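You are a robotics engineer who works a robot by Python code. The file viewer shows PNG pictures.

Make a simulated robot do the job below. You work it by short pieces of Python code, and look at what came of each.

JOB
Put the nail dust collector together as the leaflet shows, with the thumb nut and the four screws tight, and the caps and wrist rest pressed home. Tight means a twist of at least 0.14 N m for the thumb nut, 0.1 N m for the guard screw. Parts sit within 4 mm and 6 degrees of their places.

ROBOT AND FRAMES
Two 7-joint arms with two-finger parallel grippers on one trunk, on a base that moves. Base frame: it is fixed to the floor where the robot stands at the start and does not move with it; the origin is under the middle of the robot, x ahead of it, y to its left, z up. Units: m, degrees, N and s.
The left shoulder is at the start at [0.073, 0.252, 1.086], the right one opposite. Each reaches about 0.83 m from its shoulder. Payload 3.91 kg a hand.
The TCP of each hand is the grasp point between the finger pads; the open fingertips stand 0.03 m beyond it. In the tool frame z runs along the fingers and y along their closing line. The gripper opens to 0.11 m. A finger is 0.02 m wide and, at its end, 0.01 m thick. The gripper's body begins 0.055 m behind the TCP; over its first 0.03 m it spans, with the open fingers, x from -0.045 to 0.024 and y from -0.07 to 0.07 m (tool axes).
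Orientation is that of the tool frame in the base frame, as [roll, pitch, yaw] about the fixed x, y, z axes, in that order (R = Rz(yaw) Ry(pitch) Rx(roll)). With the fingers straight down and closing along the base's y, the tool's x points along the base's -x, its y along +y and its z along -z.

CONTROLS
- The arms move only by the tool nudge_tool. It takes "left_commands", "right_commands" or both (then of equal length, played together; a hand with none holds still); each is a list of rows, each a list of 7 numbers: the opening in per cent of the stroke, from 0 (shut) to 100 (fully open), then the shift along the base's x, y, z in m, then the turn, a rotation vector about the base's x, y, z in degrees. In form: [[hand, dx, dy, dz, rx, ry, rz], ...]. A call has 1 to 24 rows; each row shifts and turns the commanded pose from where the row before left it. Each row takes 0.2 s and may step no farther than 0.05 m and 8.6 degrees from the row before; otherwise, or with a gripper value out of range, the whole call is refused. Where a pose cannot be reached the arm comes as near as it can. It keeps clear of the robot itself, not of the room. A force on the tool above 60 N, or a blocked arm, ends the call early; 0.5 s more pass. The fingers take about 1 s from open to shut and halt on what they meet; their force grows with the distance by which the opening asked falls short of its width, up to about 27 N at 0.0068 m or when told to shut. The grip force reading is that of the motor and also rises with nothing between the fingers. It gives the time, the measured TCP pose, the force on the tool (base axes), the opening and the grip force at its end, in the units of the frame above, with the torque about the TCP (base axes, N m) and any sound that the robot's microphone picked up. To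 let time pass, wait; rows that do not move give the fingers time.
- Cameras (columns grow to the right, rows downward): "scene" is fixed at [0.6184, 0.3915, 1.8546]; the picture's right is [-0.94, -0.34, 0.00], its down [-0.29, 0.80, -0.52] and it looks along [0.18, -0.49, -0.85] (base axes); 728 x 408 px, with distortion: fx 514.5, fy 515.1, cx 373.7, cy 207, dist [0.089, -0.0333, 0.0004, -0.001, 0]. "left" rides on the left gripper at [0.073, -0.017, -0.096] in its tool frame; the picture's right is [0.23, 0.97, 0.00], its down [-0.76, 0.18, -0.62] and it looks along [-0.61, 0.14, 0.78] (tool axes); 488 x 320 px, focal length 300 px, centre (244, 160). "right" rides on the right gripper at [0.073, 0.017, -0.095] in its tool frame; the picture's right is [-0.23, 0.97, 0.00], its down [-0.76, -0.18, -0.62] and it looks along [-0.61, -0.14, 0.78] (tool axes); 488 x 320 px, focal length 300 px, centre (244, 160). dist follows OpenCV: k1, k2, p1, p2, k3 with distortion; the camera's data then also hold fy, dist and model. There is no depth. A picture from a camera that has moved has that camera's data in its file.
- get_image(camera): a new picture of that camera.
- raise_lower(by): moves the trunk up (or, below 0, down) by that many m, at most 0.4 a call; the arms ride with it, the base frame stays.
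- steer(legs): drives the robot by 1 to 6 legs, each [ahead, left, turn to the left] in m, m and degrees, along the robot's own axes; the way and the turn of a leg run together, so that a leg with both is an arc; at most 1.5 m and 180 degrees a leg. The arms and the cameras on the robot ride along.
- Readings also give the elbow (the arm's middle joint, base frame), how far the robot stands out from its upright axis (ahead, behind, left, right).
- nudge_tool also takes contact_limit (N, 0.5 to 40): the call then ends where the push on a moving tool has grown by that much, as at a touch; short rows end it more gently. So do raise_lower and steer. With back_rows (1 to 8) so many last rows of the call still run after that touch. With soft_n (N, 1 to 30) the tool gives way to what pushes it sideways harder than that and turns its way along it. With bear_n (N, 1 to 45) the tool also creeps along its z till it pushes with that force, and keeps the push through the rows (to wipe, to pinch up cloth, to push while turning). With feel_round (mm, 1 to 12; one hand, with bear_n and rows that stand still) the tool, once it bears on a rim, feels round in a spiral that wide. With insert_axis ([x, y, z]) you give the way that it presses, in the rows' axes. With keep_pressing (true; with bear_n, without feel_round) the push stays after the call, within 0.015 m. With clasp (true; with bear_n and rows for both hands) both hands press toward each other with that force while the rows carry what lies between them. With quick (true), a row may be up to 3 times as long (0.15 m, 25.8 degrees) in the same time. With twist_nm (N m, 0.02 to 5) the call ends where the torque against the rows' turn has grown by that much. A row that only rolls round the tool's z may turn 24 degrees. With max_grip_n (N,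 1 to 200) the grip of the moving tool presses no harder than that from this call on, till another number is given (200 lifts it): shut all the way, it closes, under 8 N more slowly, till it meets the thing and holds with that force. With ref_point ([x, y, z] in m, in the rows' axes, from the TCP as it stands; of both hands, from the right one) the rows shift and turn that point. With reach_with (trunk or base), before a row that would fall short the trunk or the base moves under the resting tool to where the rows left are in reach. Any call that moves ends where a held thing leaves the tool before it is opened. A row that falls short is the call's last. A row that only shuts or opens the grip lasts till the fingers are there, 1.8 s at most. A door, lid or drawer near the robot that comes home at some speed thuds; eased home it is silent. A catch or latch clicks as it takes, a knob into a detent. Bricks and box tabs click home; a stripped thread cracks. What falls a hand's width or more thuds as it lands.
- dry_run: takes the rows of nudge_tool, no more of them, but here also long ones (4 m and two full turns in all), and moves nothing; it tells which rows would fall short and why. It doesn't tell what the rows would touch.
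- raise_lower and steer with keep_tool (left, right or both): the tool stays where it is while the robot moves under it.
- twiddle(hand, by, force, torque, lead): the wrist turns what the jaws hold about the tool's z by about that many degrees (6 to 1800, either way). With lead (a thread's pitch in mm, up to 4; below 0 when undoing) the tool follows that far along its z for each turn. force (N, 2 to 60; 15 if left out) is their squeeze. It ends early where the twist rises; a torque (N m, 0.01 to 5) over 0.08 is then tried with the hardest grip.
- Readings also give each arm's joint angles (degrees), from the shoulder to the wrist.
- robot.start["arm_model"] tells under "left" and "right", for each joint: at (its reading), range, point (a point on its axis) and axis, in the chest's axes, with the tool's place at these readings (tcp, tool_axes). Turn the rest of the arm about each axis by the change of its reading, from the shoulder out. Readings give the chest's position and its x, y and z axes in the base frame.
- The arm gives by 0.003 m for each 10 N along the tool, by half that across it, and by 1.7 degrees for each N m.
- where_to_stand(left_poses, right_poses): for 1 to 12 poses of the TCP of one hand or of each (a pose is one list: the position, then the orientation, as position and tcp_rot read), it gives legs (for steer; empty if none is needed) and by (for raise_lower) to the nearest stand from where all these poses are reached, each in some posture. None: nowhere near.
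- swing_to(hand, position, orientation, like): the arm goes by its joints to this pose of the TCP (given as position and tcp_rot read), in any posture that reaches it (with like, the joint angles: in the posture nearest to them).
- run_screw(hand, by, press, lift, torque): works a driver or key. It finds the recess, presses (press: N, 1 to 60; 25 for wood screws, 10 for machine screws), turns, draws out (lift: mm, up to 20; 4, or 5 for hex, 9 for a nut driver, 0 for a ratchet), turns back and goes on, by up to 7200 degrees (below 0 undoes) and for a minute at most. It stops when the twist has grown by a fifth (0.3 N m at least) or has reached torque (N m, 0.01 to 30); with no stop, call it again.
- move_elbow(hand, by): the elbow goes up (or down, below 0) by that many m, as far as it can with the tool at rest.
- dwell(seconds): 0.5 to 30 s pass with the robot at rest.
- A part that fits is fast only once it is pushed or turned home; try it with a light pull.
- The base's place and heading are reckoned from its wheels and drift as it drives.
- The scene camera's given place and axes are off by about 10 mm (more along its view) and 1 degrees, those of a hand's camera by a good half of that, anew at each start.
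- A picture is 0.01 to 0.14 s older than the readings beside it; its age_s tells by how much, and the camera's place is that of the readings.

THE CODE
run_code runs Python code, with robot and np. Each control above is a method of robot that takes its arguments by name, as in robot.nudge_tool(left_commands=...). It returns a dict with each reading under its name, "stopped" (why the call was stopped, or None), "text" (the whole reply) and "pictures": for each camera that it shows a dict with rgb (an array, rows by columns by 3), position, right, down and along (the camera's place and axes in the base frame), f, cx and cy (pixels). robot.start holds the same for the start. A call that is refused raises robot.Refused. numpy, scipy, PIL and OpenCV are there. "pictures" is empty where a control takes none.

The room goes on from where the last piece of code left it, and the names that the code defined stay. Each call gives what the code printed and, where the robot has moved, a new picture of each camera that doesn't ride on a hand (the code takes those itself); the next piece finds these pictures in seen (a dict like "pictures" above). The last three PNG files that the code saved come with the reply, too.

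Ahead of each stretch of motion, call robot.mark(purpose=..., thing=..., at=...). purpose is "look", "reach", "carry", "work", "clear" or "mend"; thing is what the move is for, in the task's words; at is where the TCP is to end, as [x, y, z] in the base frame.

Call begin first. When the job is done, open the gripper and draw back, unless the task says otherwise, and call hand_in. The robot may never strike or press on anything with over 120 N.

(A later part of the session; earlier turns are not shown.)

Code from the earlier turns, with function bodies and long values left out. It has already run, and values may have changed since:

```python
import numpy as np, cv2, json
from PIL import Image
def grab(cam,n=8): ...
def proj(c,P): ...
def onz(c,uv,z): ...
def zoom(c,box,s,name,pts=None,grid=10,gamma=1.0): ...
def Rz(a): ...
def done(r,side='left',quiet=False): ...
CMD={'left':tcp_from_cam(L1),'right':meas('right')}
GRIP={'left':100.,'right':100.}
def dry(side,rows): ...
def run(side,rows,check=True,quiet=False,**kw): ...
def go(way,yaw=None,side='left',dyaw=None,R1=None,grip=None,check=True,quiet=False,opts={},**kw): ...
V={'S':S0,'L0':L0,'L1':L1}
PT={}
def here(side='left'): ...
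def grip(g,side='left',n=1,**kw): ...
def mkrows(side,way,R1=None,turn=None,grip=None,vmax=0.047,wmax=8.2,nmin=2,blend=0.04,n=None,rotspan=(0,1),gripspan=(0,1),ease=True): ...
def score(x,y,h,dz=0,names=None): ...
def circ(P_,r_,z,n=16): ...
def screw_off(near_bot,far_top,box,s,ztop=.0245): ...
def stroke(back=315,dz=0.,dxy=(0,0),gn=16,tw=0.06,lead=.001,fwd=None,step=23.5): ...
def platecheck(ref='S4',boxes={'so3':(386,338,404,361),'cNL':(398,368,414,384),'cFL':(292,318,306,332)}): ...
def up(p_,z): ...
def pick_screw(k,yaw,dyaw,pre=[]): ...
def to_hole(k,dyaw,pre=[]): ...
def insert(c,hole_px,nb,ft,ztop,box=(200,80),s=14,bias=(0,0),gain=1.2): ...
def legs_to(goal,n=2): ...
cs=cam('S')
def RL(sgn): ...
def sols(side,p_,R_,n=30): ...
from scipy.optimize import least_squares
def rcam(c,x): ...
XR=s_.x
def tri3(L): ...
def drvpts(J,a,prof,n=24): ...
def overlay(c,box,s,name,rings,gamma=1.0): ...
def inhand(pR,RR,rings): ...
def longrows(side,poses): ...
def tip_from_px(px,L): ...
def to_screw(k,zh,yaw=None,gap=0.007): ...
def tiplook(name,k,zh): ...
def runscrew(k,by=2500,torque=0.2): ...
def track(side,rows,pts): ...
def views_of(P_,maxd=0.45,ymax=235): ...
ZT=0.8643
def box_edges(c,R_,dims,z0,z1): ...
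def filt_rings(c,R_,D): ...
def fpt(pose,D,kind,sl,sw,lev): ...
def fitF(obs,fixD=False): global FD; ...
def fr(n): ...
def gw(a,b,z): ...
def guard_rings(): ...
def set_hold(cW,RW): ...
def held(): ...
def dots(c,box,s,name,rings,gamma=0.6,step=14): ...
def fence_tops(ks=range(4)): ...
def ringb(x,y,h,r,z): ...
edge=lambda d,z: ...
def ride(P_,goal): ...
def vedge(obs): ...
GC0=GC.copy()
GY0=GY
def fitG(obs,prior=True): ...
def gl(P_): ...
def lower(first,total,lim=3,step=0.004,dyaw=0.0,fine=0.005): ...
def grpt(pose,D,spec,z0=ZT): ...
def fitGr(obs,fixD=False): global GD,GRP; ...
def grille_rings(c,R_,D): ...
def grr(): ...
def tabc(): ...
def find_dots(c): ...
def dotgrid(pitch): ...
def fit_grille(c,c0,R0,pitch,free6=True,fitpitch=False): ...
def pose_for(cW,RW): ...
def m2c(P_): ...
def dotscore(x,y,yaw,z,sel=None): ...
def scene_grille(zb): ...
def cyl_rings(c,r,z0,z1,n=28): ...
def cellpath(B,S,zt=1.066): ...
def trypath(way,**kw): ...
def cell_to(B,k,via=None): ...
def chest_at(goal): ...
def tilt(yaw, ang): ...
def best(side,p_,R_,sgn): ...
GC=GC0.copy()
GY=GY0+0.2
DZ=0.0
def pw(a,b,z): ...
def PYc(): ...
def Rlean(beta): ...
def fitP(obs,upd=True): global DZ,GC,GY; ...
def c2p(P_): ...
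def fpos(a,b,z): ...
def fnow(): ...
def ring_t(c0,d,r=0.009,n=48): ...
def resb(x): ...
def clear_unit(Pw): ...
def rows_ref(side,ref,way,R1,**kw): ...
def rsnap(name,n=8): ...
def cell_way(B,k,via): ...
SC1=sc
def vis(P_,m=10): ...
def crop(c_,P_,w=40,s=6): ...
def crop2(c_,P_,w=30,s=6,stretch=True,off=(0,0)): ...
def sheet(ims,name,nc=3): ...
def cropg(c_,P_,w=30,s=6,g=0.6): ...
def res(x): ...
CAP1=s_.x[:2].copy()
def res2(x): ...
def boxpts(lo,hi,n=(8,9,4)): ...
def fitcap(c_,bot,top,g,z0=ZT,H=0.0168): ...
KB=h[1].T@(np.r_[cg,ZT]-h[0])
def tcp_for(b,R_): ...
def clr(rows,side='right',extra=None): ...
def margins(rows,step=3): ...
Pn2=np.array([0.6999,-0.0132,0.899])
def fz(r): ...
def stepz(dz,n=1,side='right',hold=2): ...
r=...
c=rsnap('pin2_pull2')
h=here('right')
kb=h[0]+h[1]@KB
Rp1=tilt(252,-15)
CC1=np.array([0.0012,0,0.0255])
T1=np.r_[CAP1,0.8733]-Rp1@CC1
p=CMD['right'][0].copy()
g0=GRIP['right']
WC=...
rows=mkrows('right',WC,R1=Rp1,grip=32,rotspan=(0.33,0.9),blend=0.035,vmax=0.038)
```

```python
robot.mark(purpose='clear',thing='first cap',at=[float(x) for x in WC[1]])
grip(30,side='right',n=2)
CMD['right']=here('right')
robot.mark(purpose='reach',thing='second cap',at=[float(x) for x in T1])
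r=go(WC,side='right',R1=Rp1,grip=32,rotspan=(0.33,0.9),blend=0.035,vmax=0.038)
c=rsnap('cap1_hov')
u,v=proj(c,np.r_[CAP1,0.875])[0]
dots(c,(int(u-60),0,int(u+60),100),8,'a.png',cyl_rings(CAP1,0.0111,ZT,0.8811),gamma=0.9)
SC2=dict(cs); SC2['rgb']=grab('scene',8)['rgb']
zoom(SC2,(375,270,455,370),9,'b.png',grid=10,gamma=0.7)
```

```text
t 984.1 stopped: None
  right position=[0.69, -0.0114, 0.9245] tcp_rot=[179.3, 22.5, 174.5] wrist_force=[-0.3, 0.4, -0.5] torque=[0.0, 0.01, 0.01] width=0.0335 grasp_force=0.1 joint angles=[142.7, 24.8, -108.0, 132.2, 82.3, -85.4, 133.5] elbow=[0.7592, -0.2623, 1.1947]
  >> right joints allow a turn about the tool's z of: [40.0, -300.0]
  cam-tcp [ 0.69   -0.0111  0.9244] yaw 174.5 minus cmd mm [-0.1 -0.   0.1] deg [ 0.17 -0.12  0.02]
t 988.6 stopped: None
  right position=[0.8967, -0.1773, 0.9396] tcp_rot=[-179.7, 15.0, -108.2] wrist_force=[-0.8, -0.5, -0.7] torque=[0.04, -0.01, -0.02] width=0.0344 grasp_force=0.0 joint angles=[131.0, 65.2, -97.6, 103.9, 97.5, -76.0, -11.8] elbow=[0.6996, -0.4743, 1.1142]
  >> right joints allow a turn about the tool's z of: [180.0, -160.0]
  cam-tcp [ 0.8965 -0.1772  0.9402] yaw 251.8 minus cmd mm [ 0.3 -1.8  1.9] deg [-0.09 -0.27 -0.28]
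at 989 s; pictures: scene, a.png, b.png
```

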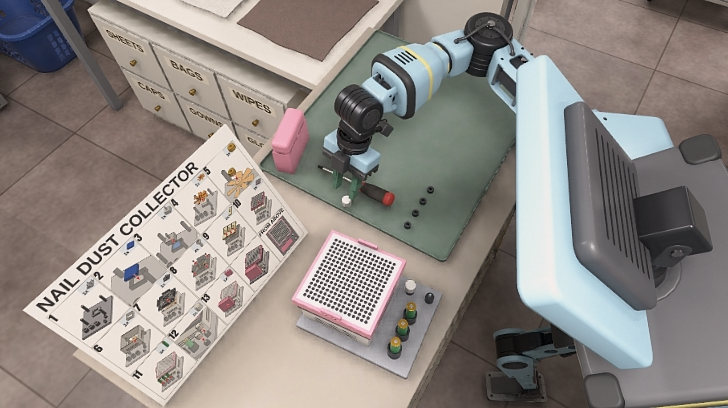

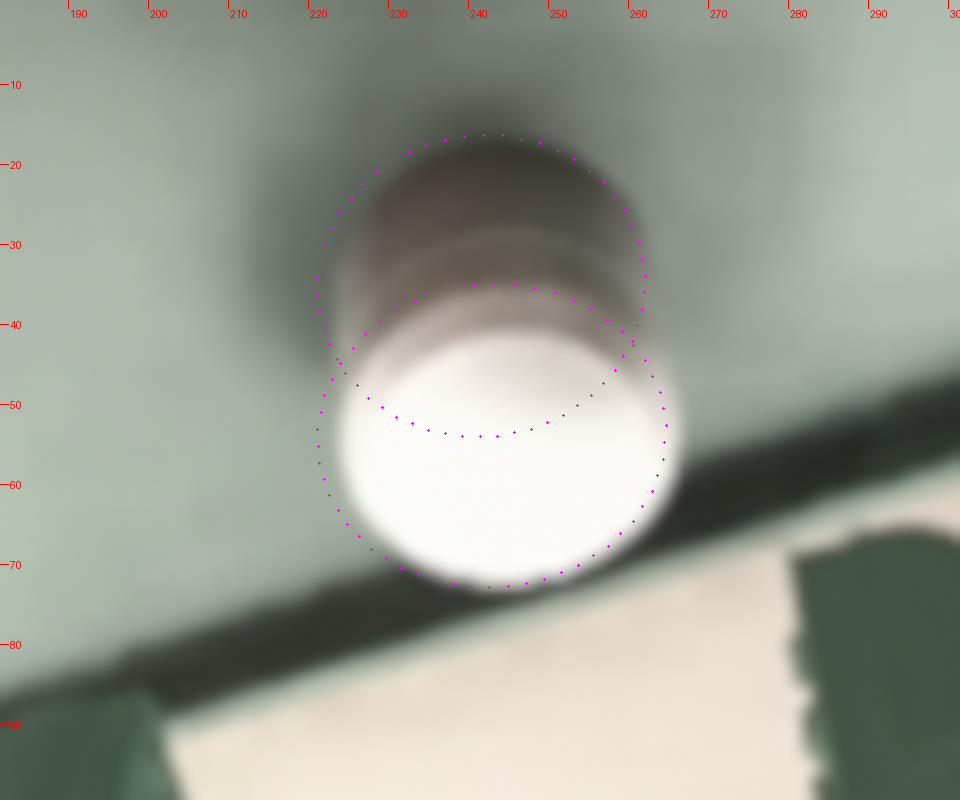

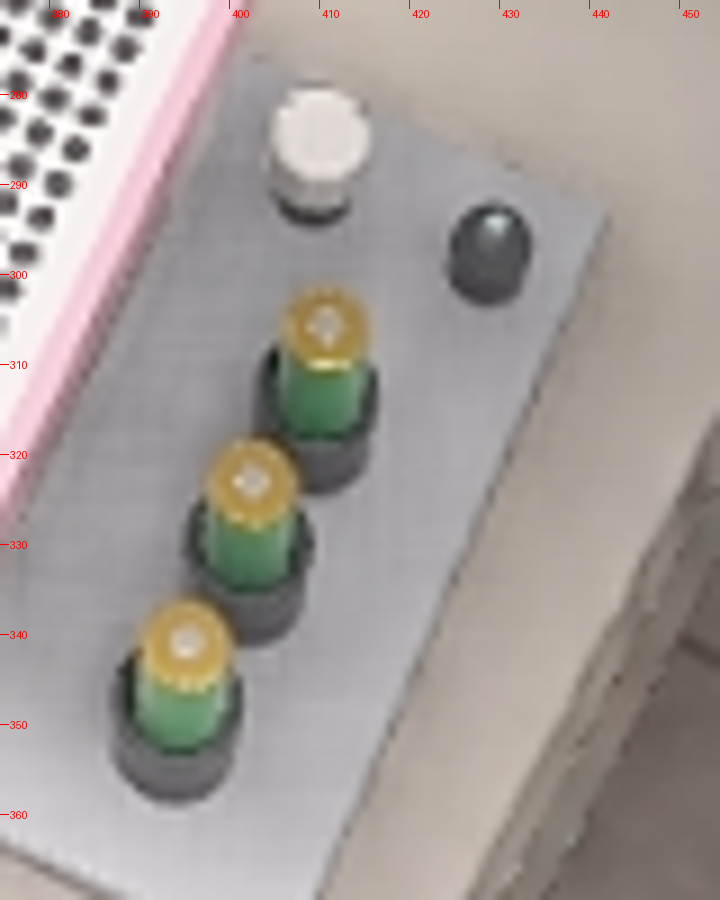

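```python
CAP1=fitcap(c,[(223,33),(229,22.5),(243,16.3),(257,21.5),(262.8,31)],[(223.5,54),(229,41.5),(245,35),(260,41),(267,53),(260,67),(245,73.3),(229,67.5)],CAP1)
CMD['right']=here('right')
T1=np.r_[CAP1,0.8733]-Rp1@CC1; print(T1)
r=go([T1+[0,0,0.014],T1+[0,0,0.0005]],side='right',vmax=0.012,blend=0.01,opts=dict(contact_limit=4))
c=rsnap('cap1_low',4); h=here('right'); print('cap centre in tool',h[1].T@(np.r_[CAP1,0.8733]-h[0]))
dots(c,(170,20,320,140),6,'a.png',cyl_rings(CAP1,0.0111,ZT,0.8811),gamma=0.9)
```

```text
[ 0.8972 -0.1696  0.011   0.    ] [ 0.1 -0.   0.2 -0.1 -0.2 -0.2  0.   0.2 -0.2  0.3 -0.1  0.2 -0.1  0. ]
[ 0.8955 -0.1748  0.8982]
t 991.0 stopped: None
  right position=[0.8953, -0.1736, 0.8983] tcp_rot=[-179.7, 15.1, -108.2] wrist_force=[-0.3, 0.1, 0.1] torque=[-0.03, 0.0, -0.02] width=0.0344 grasp_force=0.0 joint angles=[126.2, 65.0, -98.7, 104.4, 94.1, -71.2, -11.2] elbow=[0.7026, -0.4741, 1.1026]
  >> right joints allow a turn about the tool's z of: [180.0, -160.0]
  cam-tcp [ 0.8948 -0.1736  0.8986] yaw 251.8 minus cmd mm [-0.8  1.2 -0.2] deg [ 0.04 -0.03 -0.02]
cap centre in tool [ 0.0021 -0.001   0.0256]
at 991 s; pictures: scene, a.png
```

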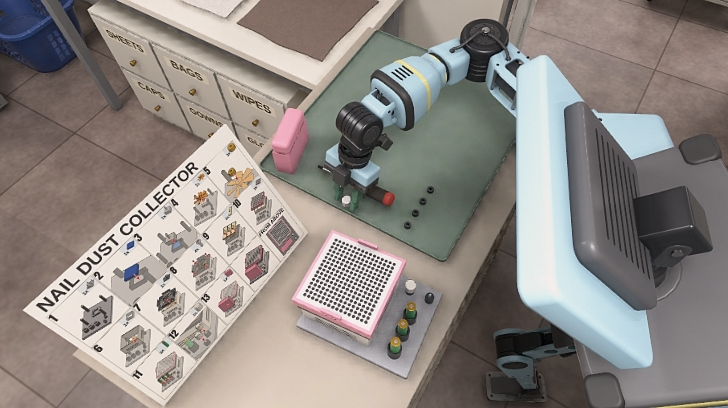

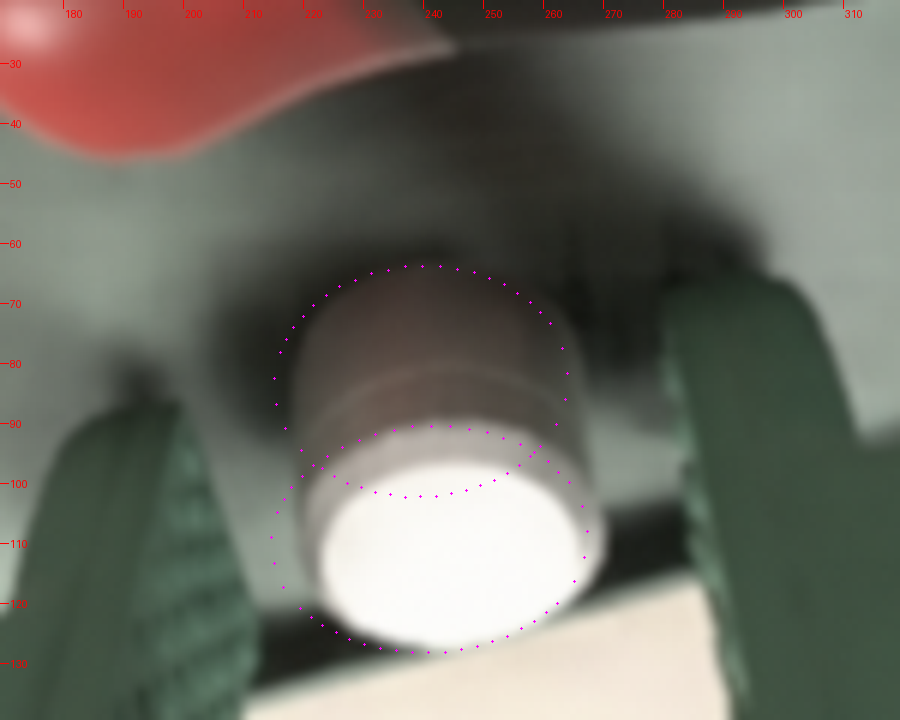

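```python
r=grip(0,side='right',n=2,max_grip_n=200)
c=rsnap('cap1_grip'); h=here('right')
dots(c,(170,20,320,140),6,'a.png',cyl_rings(CAP1,0.0111,ZT,0.8811),gamma=0.8)
```

```text
t 991.8 stopped: None
  right position=[0.8953, -0.1736, 0.8982] tcp_rot=[-179.7, 15.1, -107.7] wrist_force=[-0.9, 0.7, -0.5] torque=[-0.02, 0.0, -0.03] width=0.0211 grasp_force=27.2 joint angles=[126.1, 65.0, -98.6, 104.3, 94.2, -71.2, -11.9] elbow=[0.7026, -0.4741, 1.1026]
  >> right joints allow a turn about the tool's z of: [180.0, -160.0]
  cam-tcp [ 0.8951 -0.1741  0.8986] yaw 252.3 minus cmd mm [-0.4  0.7 -0.2] deg [ 0.09 -0.05  0.5 ]
at 992 s; pictures: scene, a.png
```

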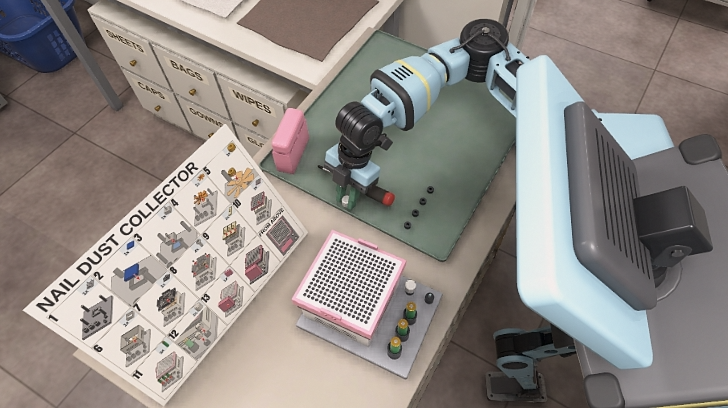

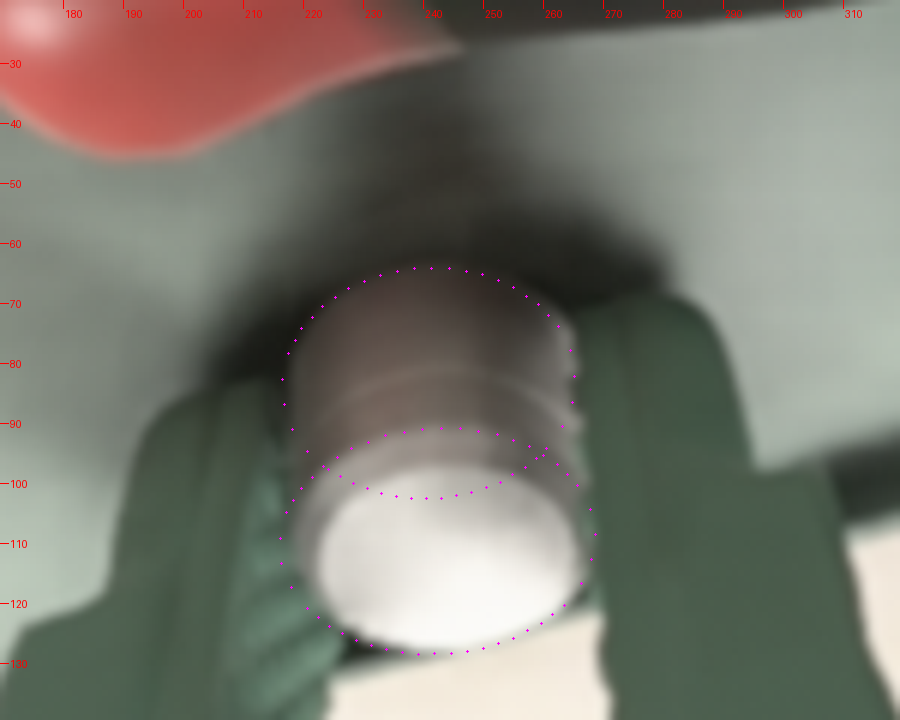

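```python
cg=fitcap(c,[(217.3,82),(224,69.5),(242,63.3),(258,68),(265.6,78)],[(218.3,110),(227,96),(243,90.5),(259,95),(243,128)],CAP1)
KB=h[1].T@(np.r_[cg,ZT]-h[0]); KA=h[1].T@np.array([0,0,1.0]); print('cap bottom in tool',KB,'axis',KA)
KB[1]=0
Rq1=tilt(172,-15.05); print(Rq1@KA)
Pn1=np.array([0.6582,-0.0083,0.899])
H1=tcp_for(Pn1+[0,0,0.012],Rq1); print(H1)
p=CMD['right'][0].copy()
FD=boxpts((-0.010,-0.026,-0.055),(0.010,0.026,0.03),(3,5,18))
CD=np.array([KB+np.array([0.011*np.cos(t),0.011*np.sin(t),0])+KA*z for t in np.linspace(0,6.28,12) for z in (0,0.017)])
WD=[p+[0,0,0.07],(0.84,-0.13,1.04),(0.75,-0.045,1.06),H1+[0.005,0,0.11],H1+[0,0,0.03],H1]
rows=mkrows('right',WD,R1=Rq1,rotspan=(0.1,0.64),blend=0.04,vmax=0.038); print(len(rows),dry('right',rows),clr(rows,extra=CD)); margins(rows,3)
```

```text
[ 0.8967 -0.1696  0.011   0.    ] [ 0.2  0.4  0.3  0.1  0.1 -0.4 -0.3  0.  -0.5  0.   0. ]
cap bottom in tool [0.0044 0.     0.0343] axis [-0.2605 -0.0054 -0.9655]
[ 0.0001 -0.0055  1.    ]
[ 0.6535 -0.0076  0.9453]
22 every row is in reach [0.086, 0.086, 0.09, 0.091, 0.089, 0.077, 0.068, 0.06, 0.052, 0.046, 0.043, 0.042, 0.041, 0.042, 0.046, 0.047, 0.043, 0.044, 0.044, 0.046, 0.043, 0.042]
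0 [ 0.896 -0.175  0.904] 252 [([128, 65, -98, 104, 95, -73, -12], [0.7, -0.47, 1.1], 40)]
3 [ 0.888 -0.169  0.971] 244 [([131, 65, -90, 106, 96, -82, -1], [0.7, -0.47, 1.11], 33)]
6 [ 0.847 -0.135  1.028] 220 [([160, 57, -116, 113, 103, -77, 34], [0.69, -0.45, 1.2], 10)]
9 [ 0.792 -0.085  1.051] 196 [([160, 48, -109, 119, 104, -83, 73], [0.71, -0.4, 1.23], 10)]
12 [ 0.73  -0.038  1.059] 172 [([164, 34, -108, 120, 110, -85, 109], [0.71, -0.34, 1.28], 6)]
15 [ 0.663 -0.01   1.04 ] 172 [([154, 27, -95, 126, 108, -91, 126], [0.73, -0.29, 1.25], 16)]
18 [ 0.654 -0.008  0.967] 172 [([132, 26, -86, 131, 92, -101, 135], [0.77, -0.26, 1.14], 13)]
21 [ 0.654 -0.008  0.945] 172 [([119, 24, -79, 132, 85, -110, 135], [0.78, -0.25, 1.08], 5)]
at 992 s; pictures: scene
```

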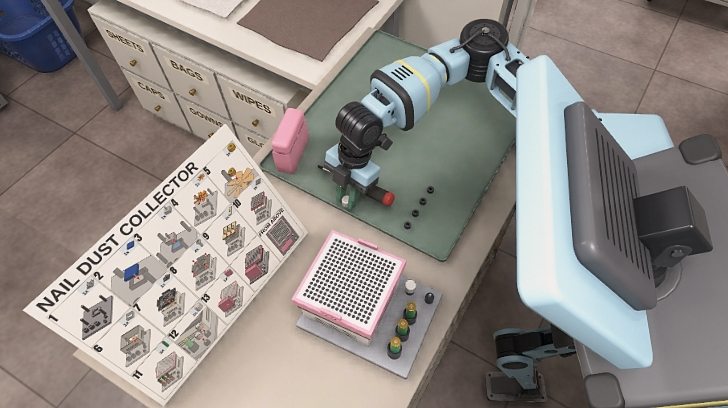

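```python
robot.mark(purpose='carry',thing='second cap to the outer pin',at=[float(x) for x in H1])
r=run('right',rows)
c=rsnap('pin1_hov'); h=here('right'); kb=h[0]+h[1]@KB; print(kb,Pn1,h[1]@KA)
dots(c,(180,0,310,140),7,'a.png',cyl_rings(kb,0.0111,kb[2],kb[2]+0.0168)+cyl_rings(Pn1,0.0087,0.872,0.8884),gamma=0.7)
```

```text
t 996.4 stopped: None
  right position=[0.6541, -0.0074, 0.9455] tcp_rot=[-179.8, 15.1, 172.3] wrist_force=[-0.4, 0.3, -0.2] torque=[0.0, 0.01, 0.02] width=0.0211 grasp_force=27.2 joint angles=[145.5, 23.4, -104.2, 131.9, 94.2, -83.0, 135.2] elbow=[0.7496, -0.257, 1.2121]
  >> right joints allow a turn about the tool's z of: [40.0, -300.0]
  cam-tcp [ 0.6538 -0.007   0.945 ] yaw 172.3 minus cmd mm [ 0.2  0.6 -0.3] deg [-0.2   0.08  0.25]
[ 0.6584 -0.0078  0.9107] [ 0.6582 -0.0083  0.899 ] [ 0.0015 -0.0019  1.    ]
at 996 s; pictures: scene, a.png
```

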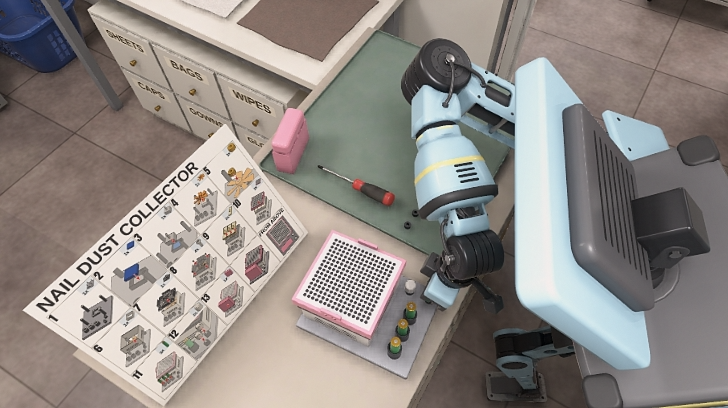

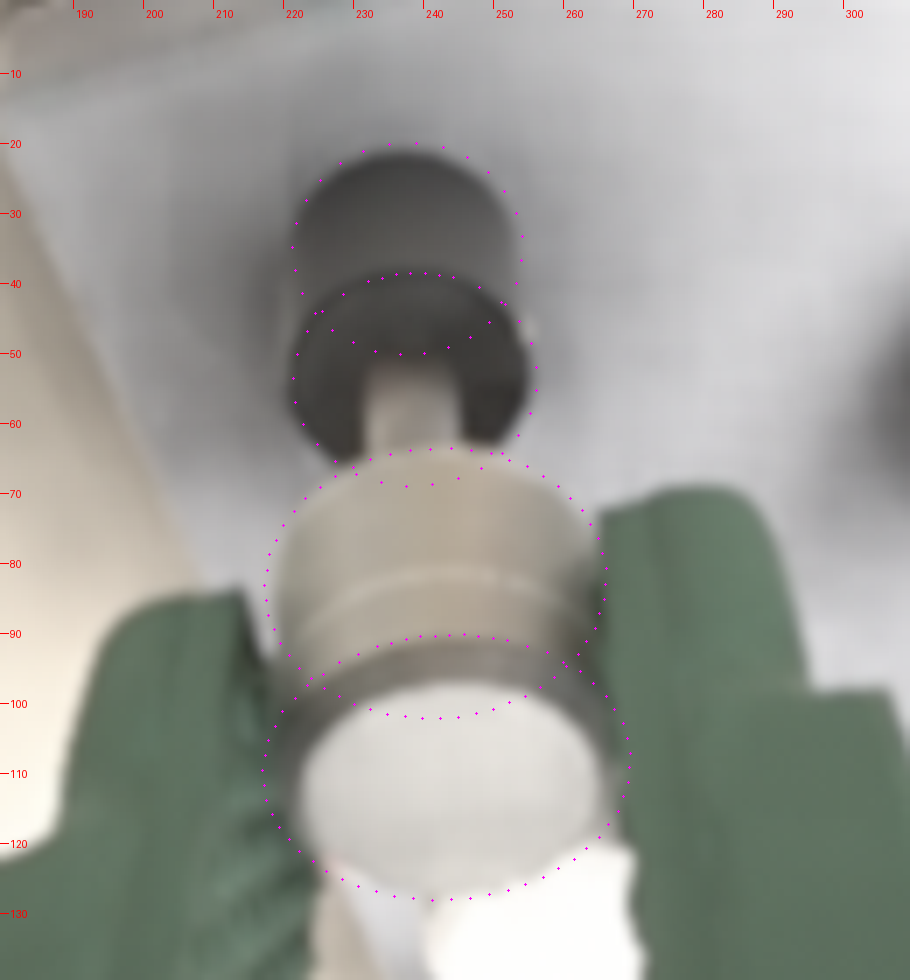

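```python
p=CMD['right'][0].copy(); tg=p+[-0.0004,-0.0005,0]
robot.mark(purpose='carry',thing='second cap onto the outer pin',at=[float(x) for x in up(tg,p[2]-0.021)])
r=go([up(tg,p[2]-0.004),up(tg,p[2]-0.0235)],side='right',vmax=0.003,blend=0.002,ease=False,opts=dict(contact_limit=5))
h=here('right'); kb=h[0]+h[1]@KB; print((kb-Pn1)*1000)
if kb[2]<0.8935:
    robot.mark(purpose='work',thing='press the second cap home',at=[float(x) for x in h[0]+[0,0,-0.002]])
    r=run('right',[[0.0,0,0,0,0,0,0]]*8,check=False,bear_n=23,insert_axis=[0,0,-1])
    print(r.get('right_mean force'),r.get('heard'))
    h=here('right'); kb=h[0]+h[1]@KB; print((kb-Pn1)*1000)
c=rsnap('pin1_press')
dots(c,(180,0,310,140),7,'a.png',cyl_rings(kb,0.0111,kb[2],kb[2]+0.0168)+cyl_rings(Pn1,0.0087,0.872,0.8884)[:1],gamma=0.7)
```

```text
t 998.6 stopped: stopped in row 8 (right hand): the force on the tool changed by as much as was asked; the commanded pose now lies on the row's line, as far along as the tool got
  right position=[0.6541, -0.0076, 0.9245] tcp_rot=[-179.7, 15.0, 172.3] wrist_force=[-2.6, -1.2, 1.5] torque=[-0.02, 0.13, -0.03] width=0.0211 grasp_force=26.8 joint angles=[143.3, 22.9, -106.0, 132.2, 91.0, -82.1, 136.5] elbow=[0.753, -0.2538, 1.203]
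  >> right joints allow a turn about the tool's z of: [30.0, -300.0] | stopped in row 8 (right hand): the force on the tool changed by as much as was asked; the commanded pose now lies on the row's line, as far along as the tool got
  cam-tcp [ 0.6533 -0.0072  0.9255] yaw 172.3 minus cmd mm [0.2 1.  3.7] deg [-0.26  0.22  0.24]
[-0.3575  0.3476 -7.8513]
t 1000.3 stopped: None
  right position=[0.6529, -0.0074, 0.9225] tcp_rot=[-179.7, 15.3, 172.2] wrist_force=[-3.9, -5.5, 22.8] torque=[-0.19, 0.01, 0.0] width=0.0204 grasp_force=27.0 joint angles=[142.9, 22.6, -106.3, 132.3, 90.1, -82.3, 137.0] elbow=[0.7534, -0.2506, 1.1999]
  >> right joints allow a turn about the tool's z of: [30.0, -310.0] | heard: snap
  cam-tcp [ 0.6524 -0.0073  0.9229] yaw 172.3 minus cmd mm [-0.9 -0.1 -2.6] deg [-0.01 -0.36 -0.05]
[-3.67, -4.49, 18.4] snap
[ -1.0808   0.2362 -10.4255]
at 1000 s; pictures: scene, a.png
```

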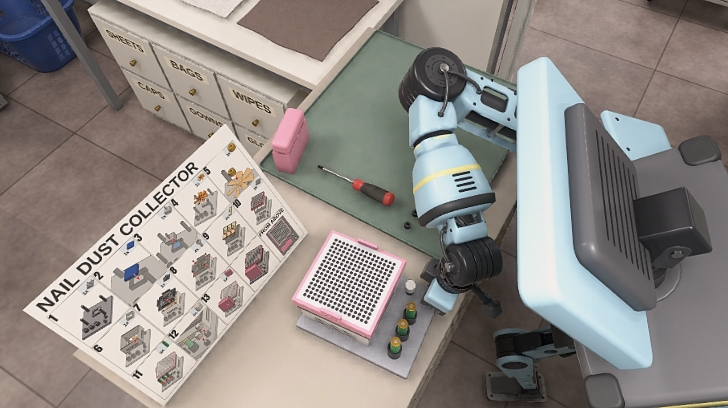

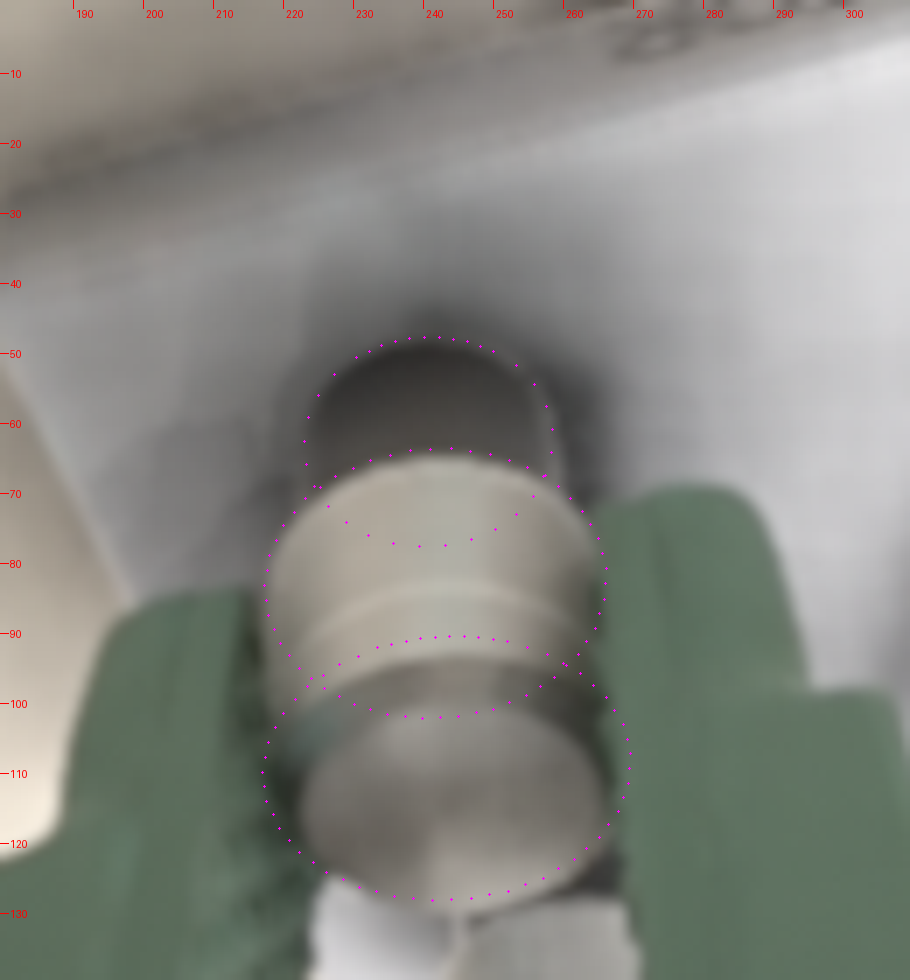

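```python
robot.mark(purpose='work',thing='ease off and pull lightly on the second cap',at=[float(x) for x in CMD['right'][0]+[0,0,0.001]])
r=stepz(0.0088,4)
for i in range(4):
    f=fz(r)[2]
    if f<-1.8 or r.get('heard'): break
    r=stepz(min(0.0022,max(0.0007,(f+2.6)/2800)))
c=rsnap('pin1_pull'); h=here('right'); kb=h[0]+h[1]@KB
dots(c,(180,0,310,140),7,'a.png',cyl_rings(kb,0.0111,kb[2],kb[2]+0.0168)+cyl_rings(Pn1,0.0087,0.872,0.8884)[:1],gamma=0.7)
```

```text
dz 8.8 F [-4.98 -2.71  2.11] [-4.2, -3.5, 1.9] pos [0.6531, -0.0075, 0.9226] None None
dz 1.7 F [-5.07 -1.86 -2.82] [-5.0, -2.2, -2.3] pos [0.6531, -0.0075, 0.9226] None None
at 1002 s; pictures: scene, a.png
```

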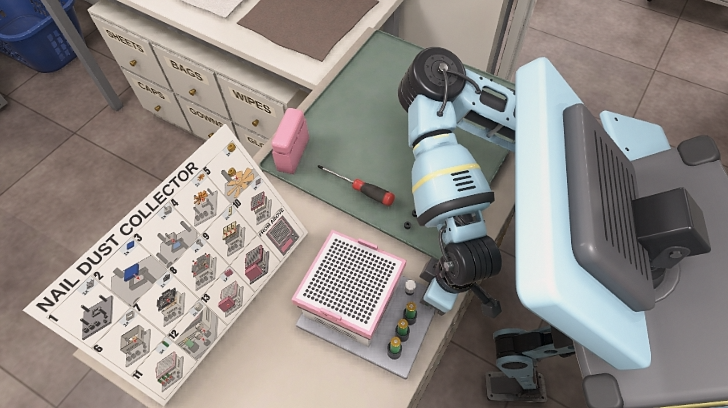

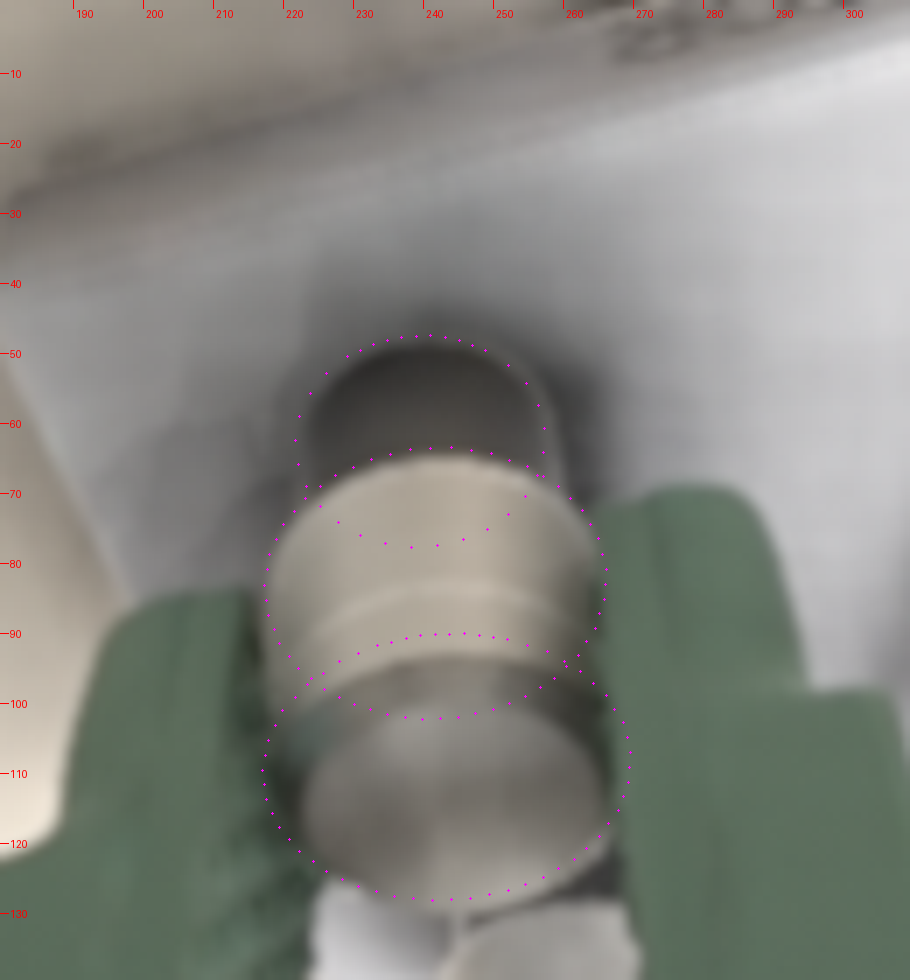

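```python
def sv(c_,name,s=2): Image.fromarray(np.clip(c_['rgb'],0,255).astype(np.uint8)).resize((488*s,320*s),Image.LANCZOS).save(name)
zoom(V['b3_hov'],(0,0,200,200),5,'a.png',grid=20,gamma=0.9)
zoom(V['b3_grip'],(0,0,200,200),5,'b.png',grid=20,gamma=0.9)
zoom(V['r_back'],(0,90,120,210),8,'c.png',grid=10,gamma=0.9)
```

```text
at 1002 s; pictures: a.png, b.png, c.png
```

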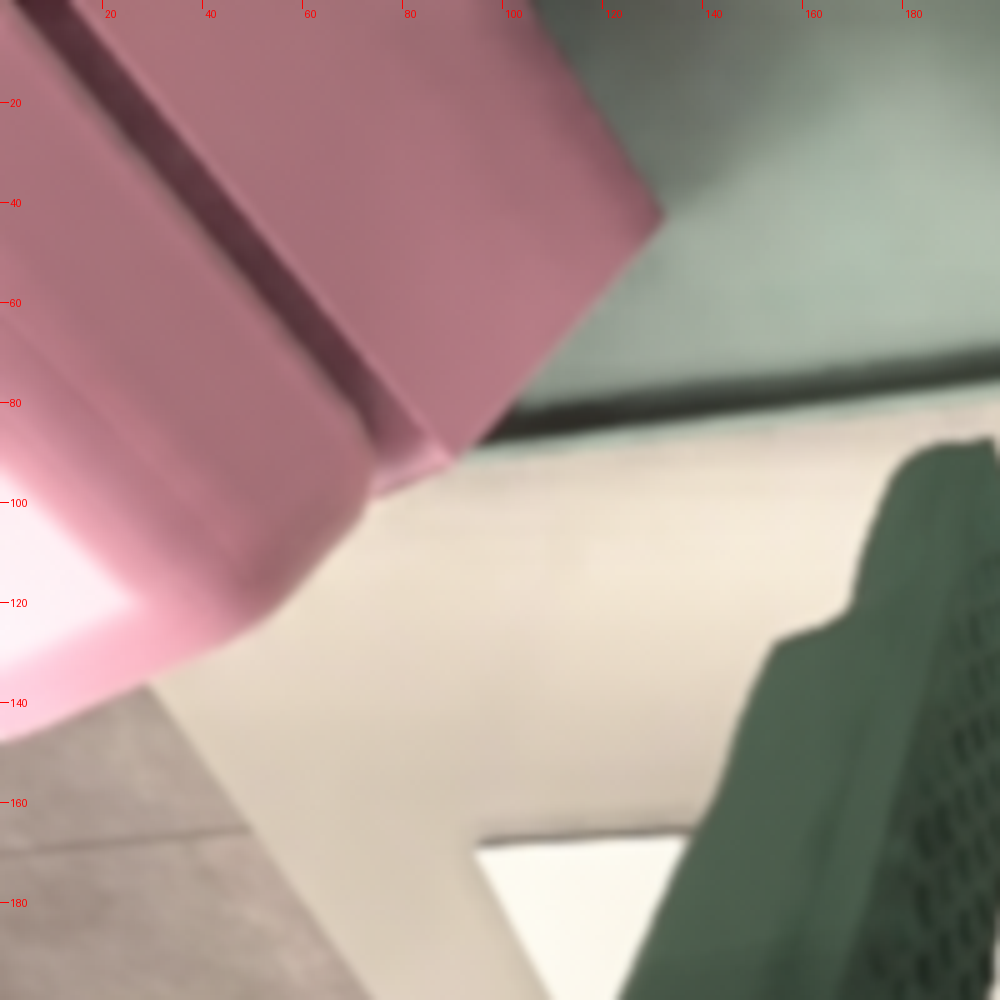

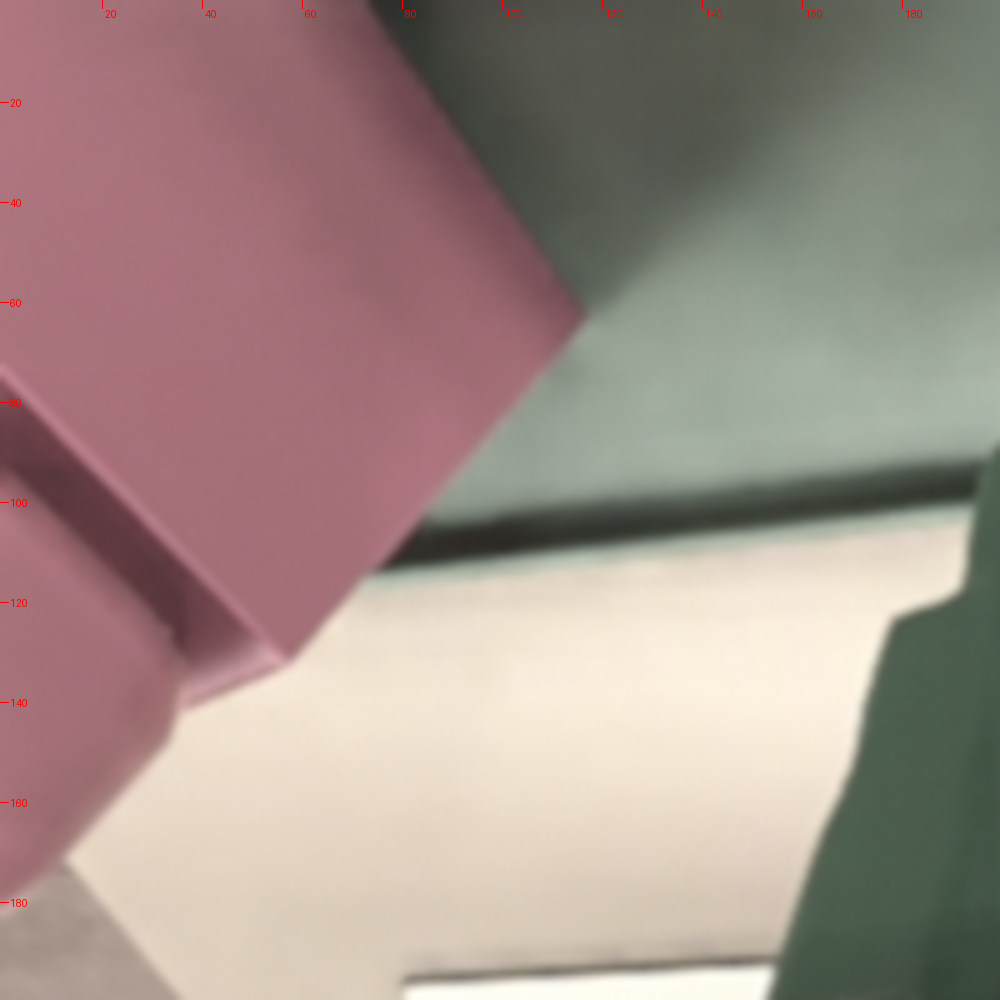

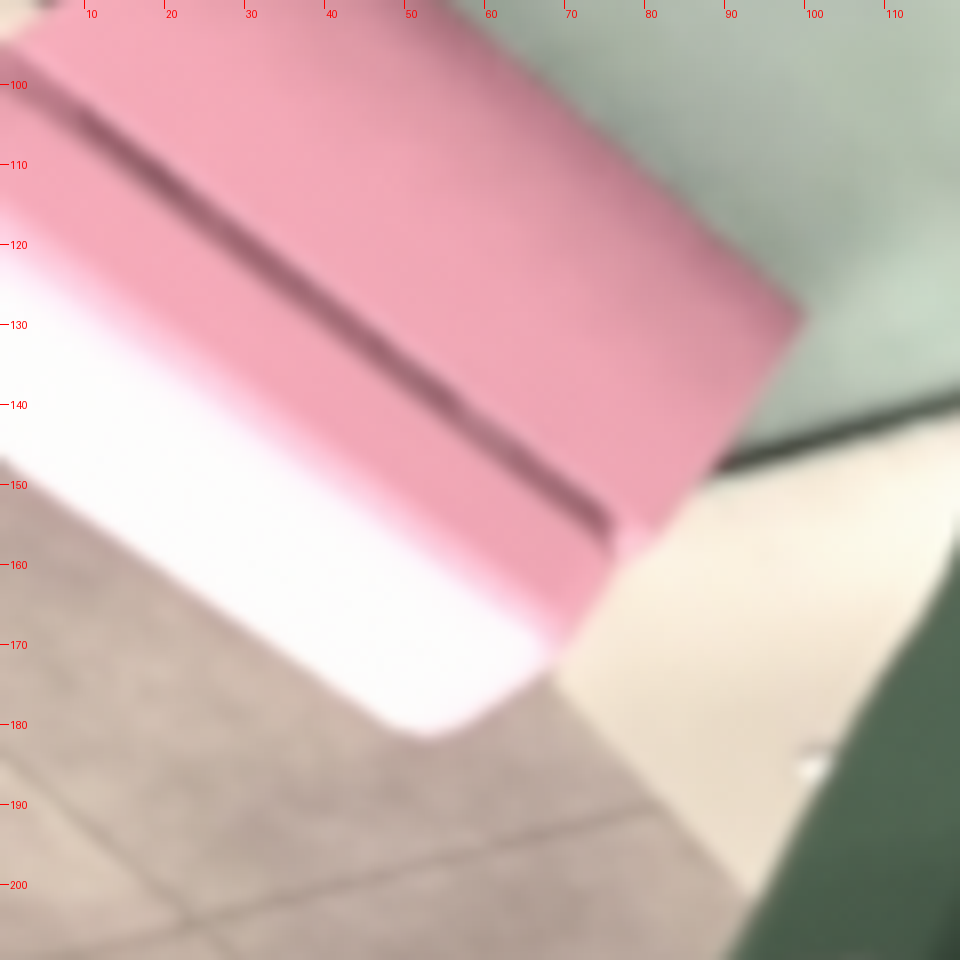

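```python
ch=rcam(V['b3_hov'],XR); cgp=rcam(V['b3_grip'],XR)
def c2m(P_): return np.r_[GC0,0]+Rz(GY0-GY)@(np.array(P_)-np.r_[GC,DZ])
def corner(x,a,b,z): return np.r_[x[:2],0]+Rz(x[2])@np.array([a*x[3]/2,b*x[4]/2,0])+[0,0,z]
def edgeres(c_,P0,P1,px):
    a,b=proj(c_,np.array([P0,P0*0.7+P1*0.3])); d=(b-a)/np.linalg.norm(b-a); q=np.array(px)-a; return [d[0]*q[1]-d[1]*q[0]]
def res(x):
    z1=x[5]; o=x[6:8]; R=[]
    for c_,pb,pt,eb,et in ((ch,(132.7,42.3),(91.5,92.3),(106,0),(13,0)),(cgp,(117,63),(58,132),(73.5,0),(0,72.5))):
        R+=list((proj(c_,corner(x,-1,1,ZT))[0]-pb)*0.6)+list((proj(c_,corner(x,-1,1,z1))[0]-pt)*0.6)
        R+=[0.6*v for v in edgeres(c_,corner(x,-1,1,ZT),corner(x,-1,-1,ZT),eb)+edgeres(c_,corner(x,-1,1,z1),corner(x,-1,-1,z1),et)]
    for a,b,z,px in ((-1,1,ZT,(293.5,173.6)),(1,1,ZT,(276.3,170.3)),(-1,-1,ZT,(308.7,137.5)),(-1,1,z1,(288.7,154)),(1,1,z1,(271.3,152))):
        R+=list((proj(SC1,c2m(corner(x,a,b,z)))[0]+o-px)*2)
    return R+list(o)
s_=least_squares(res,[1.07,-0.254,5,0.04,0.11,0.935,0,0],x_scale=[.001,.001,1,.001,.001,.001,1,1]); WR=s_.x.copy(); print(WR.round(4),s_.fun.round(1))
E=box_edges(np.r_[WR[:2],0],Rz(WR[2]),(WR[3],WR[4]),ZT,WR[5])+box_edges(np.r_[WR[:2],0],Rz(WR[2]),(WR[3]-0.004,WR[4]-0.004),WR[5],0.96)[:2]
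overlay(SC1,(255,95,335,185),10,'a.png',[np.array([c2m(q) for q in e]) for e in E],gamma=0.9)
overlay(ch,(0,0,200,200),5,'b.png',[np.array([e[0],e[0]*0.6+e[1]*0.4]) if False else e for e in E],gamma=0.9)
```

```text
[ 1.0673 -0.2559  5.3647  0.0418  0.1109  0.933  -1.009  -0.5468] [ 1.1  0.1 -0.  -0.6 -0.4 -1.4  0.3  0.1 -0.8  0.4  0.7  1.5 -0.1 -0.5  0.3 -1.2 -0.7 -0.3  0.9  2.9  0.1 -0.7 -1.  -0.5]
at 1002 s; pictures: a.png, b.png
```

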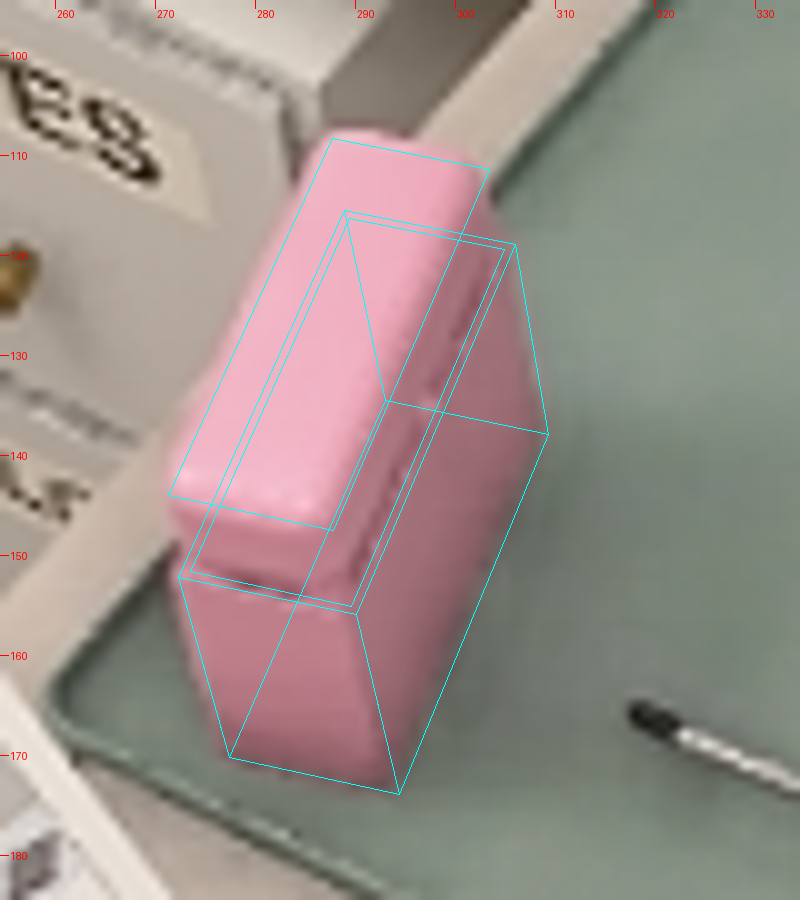

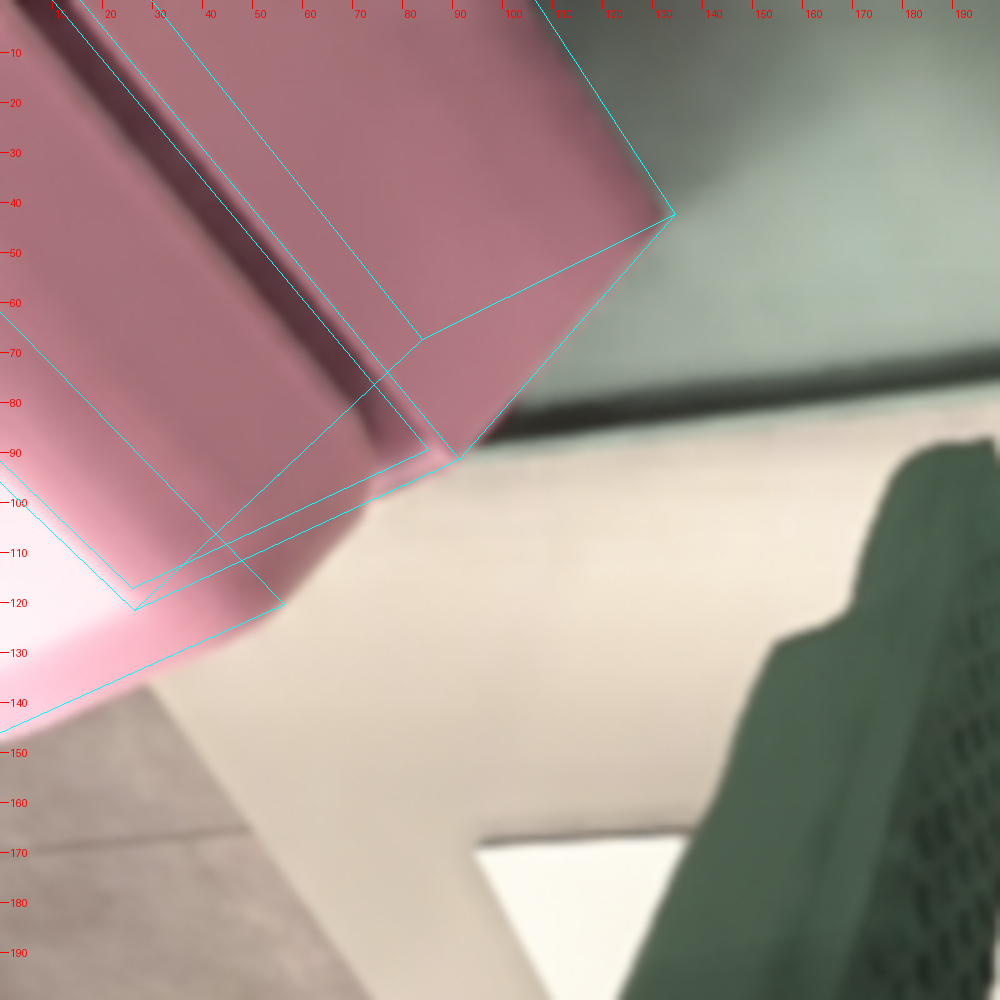

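```python
c_=rcam(V['b1_hov'],XR); tp,tR=V['b1_hov']['tcp'] if isinstance(V['b1_hov']['tcp'],tuple) else (None,None)
print(type(V['b1_hov']['tcp']),V['b1_hov']['tcp'])
zoom(c_,(270,50,410,200),6,'a.png',grid=10,gamma=0.8)
zoom(c_,(80,70,220,230),6,'b.png',grid=10,gamma=0.8)
PA=onz(SC1,(283,236),0.92); print(PA,vis(PA))
```

```text
<class 'tuple'> (array([ 1.0015, -0.5006,  0.9798]), array([[-0.0853, -0.9964, -0.0007],
       [-0.9964,  0.0853,  0.0015],
       [-0.0014,  0.0008, -1.    ]]))
[ 0.9743 -0.0155  0.92  ] [('L0', 0.68, 131, 261), ('L8', 0.39, 137, 284), ('L26', 0.29, 408, 234), ('L27', 0.28, 418, 251), ('L28', 0.27, 45, 243), ('L29', 0.28, 111, 274), ('L30', 0.28, 111, 276), ('L31', 0.29, 141, 283), ('L44', 0.24, 394, 156), ('L45', 0.23, 404, 171), ('L46', 0.25, 209, 230), ('L47', 0.25, 210, 232), ('L48', 0.25, 209, 232), ('L49', 0.25, 209, 233), ('L50', 0.25, 211, 233), ('L51', 0.24, 128, 207), ('L55', 0.24, 135, 209), ('L56', 0.23, 395, 183), ('L57', 0.21, 472, 83), ('L59', 0.29, 263, 242), ('L60', 0.28, 264, 257), ('L65', 0.36, 401, 268), ('L66', 0.36, 408, 285), ('L72', 0.34, 362, 287), ('r_ho', 0.44, 179, 223), ('r_ho2', 0.44, 179, 223), ('r_back', 0.52, 199, 221), ('r_back2', 0.44, 182, 223), ('r_back3', 0.44, 179, 224), ('b3_hov', 0.28, 304, 268), ('b3_grip', 0.26, 312, 308), ('cap2_hov', 0.32, 143, 248), ('cap2_low', 0.31, 140, 292), ('cap2_grip', 0.31, 140, 292), ('pin2_hov', 0.4, 307, 244), ('pin2_touch', 0.39, 310, 261), ('pin2_press', 0.39, 311, 259), ('pin2_pull', 0.39, 311, 256), ('pin2_press2', 0.39, 311, 259), ('pin2_pull2', 0.39, 310, 261), ('cap1_hov', 0.29, 261, 256), ('cap1_low', 0.28, 261, 305), ('cap1_grip', 0.28, 260, 305), ('pin1_hov', 0.43, 324, 282), ('pin1_press', 0.42, 329, 300), ('pin1_pull', 0.42, 328, 302)]
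at 1002 s; pictures: a.png, b.png
```

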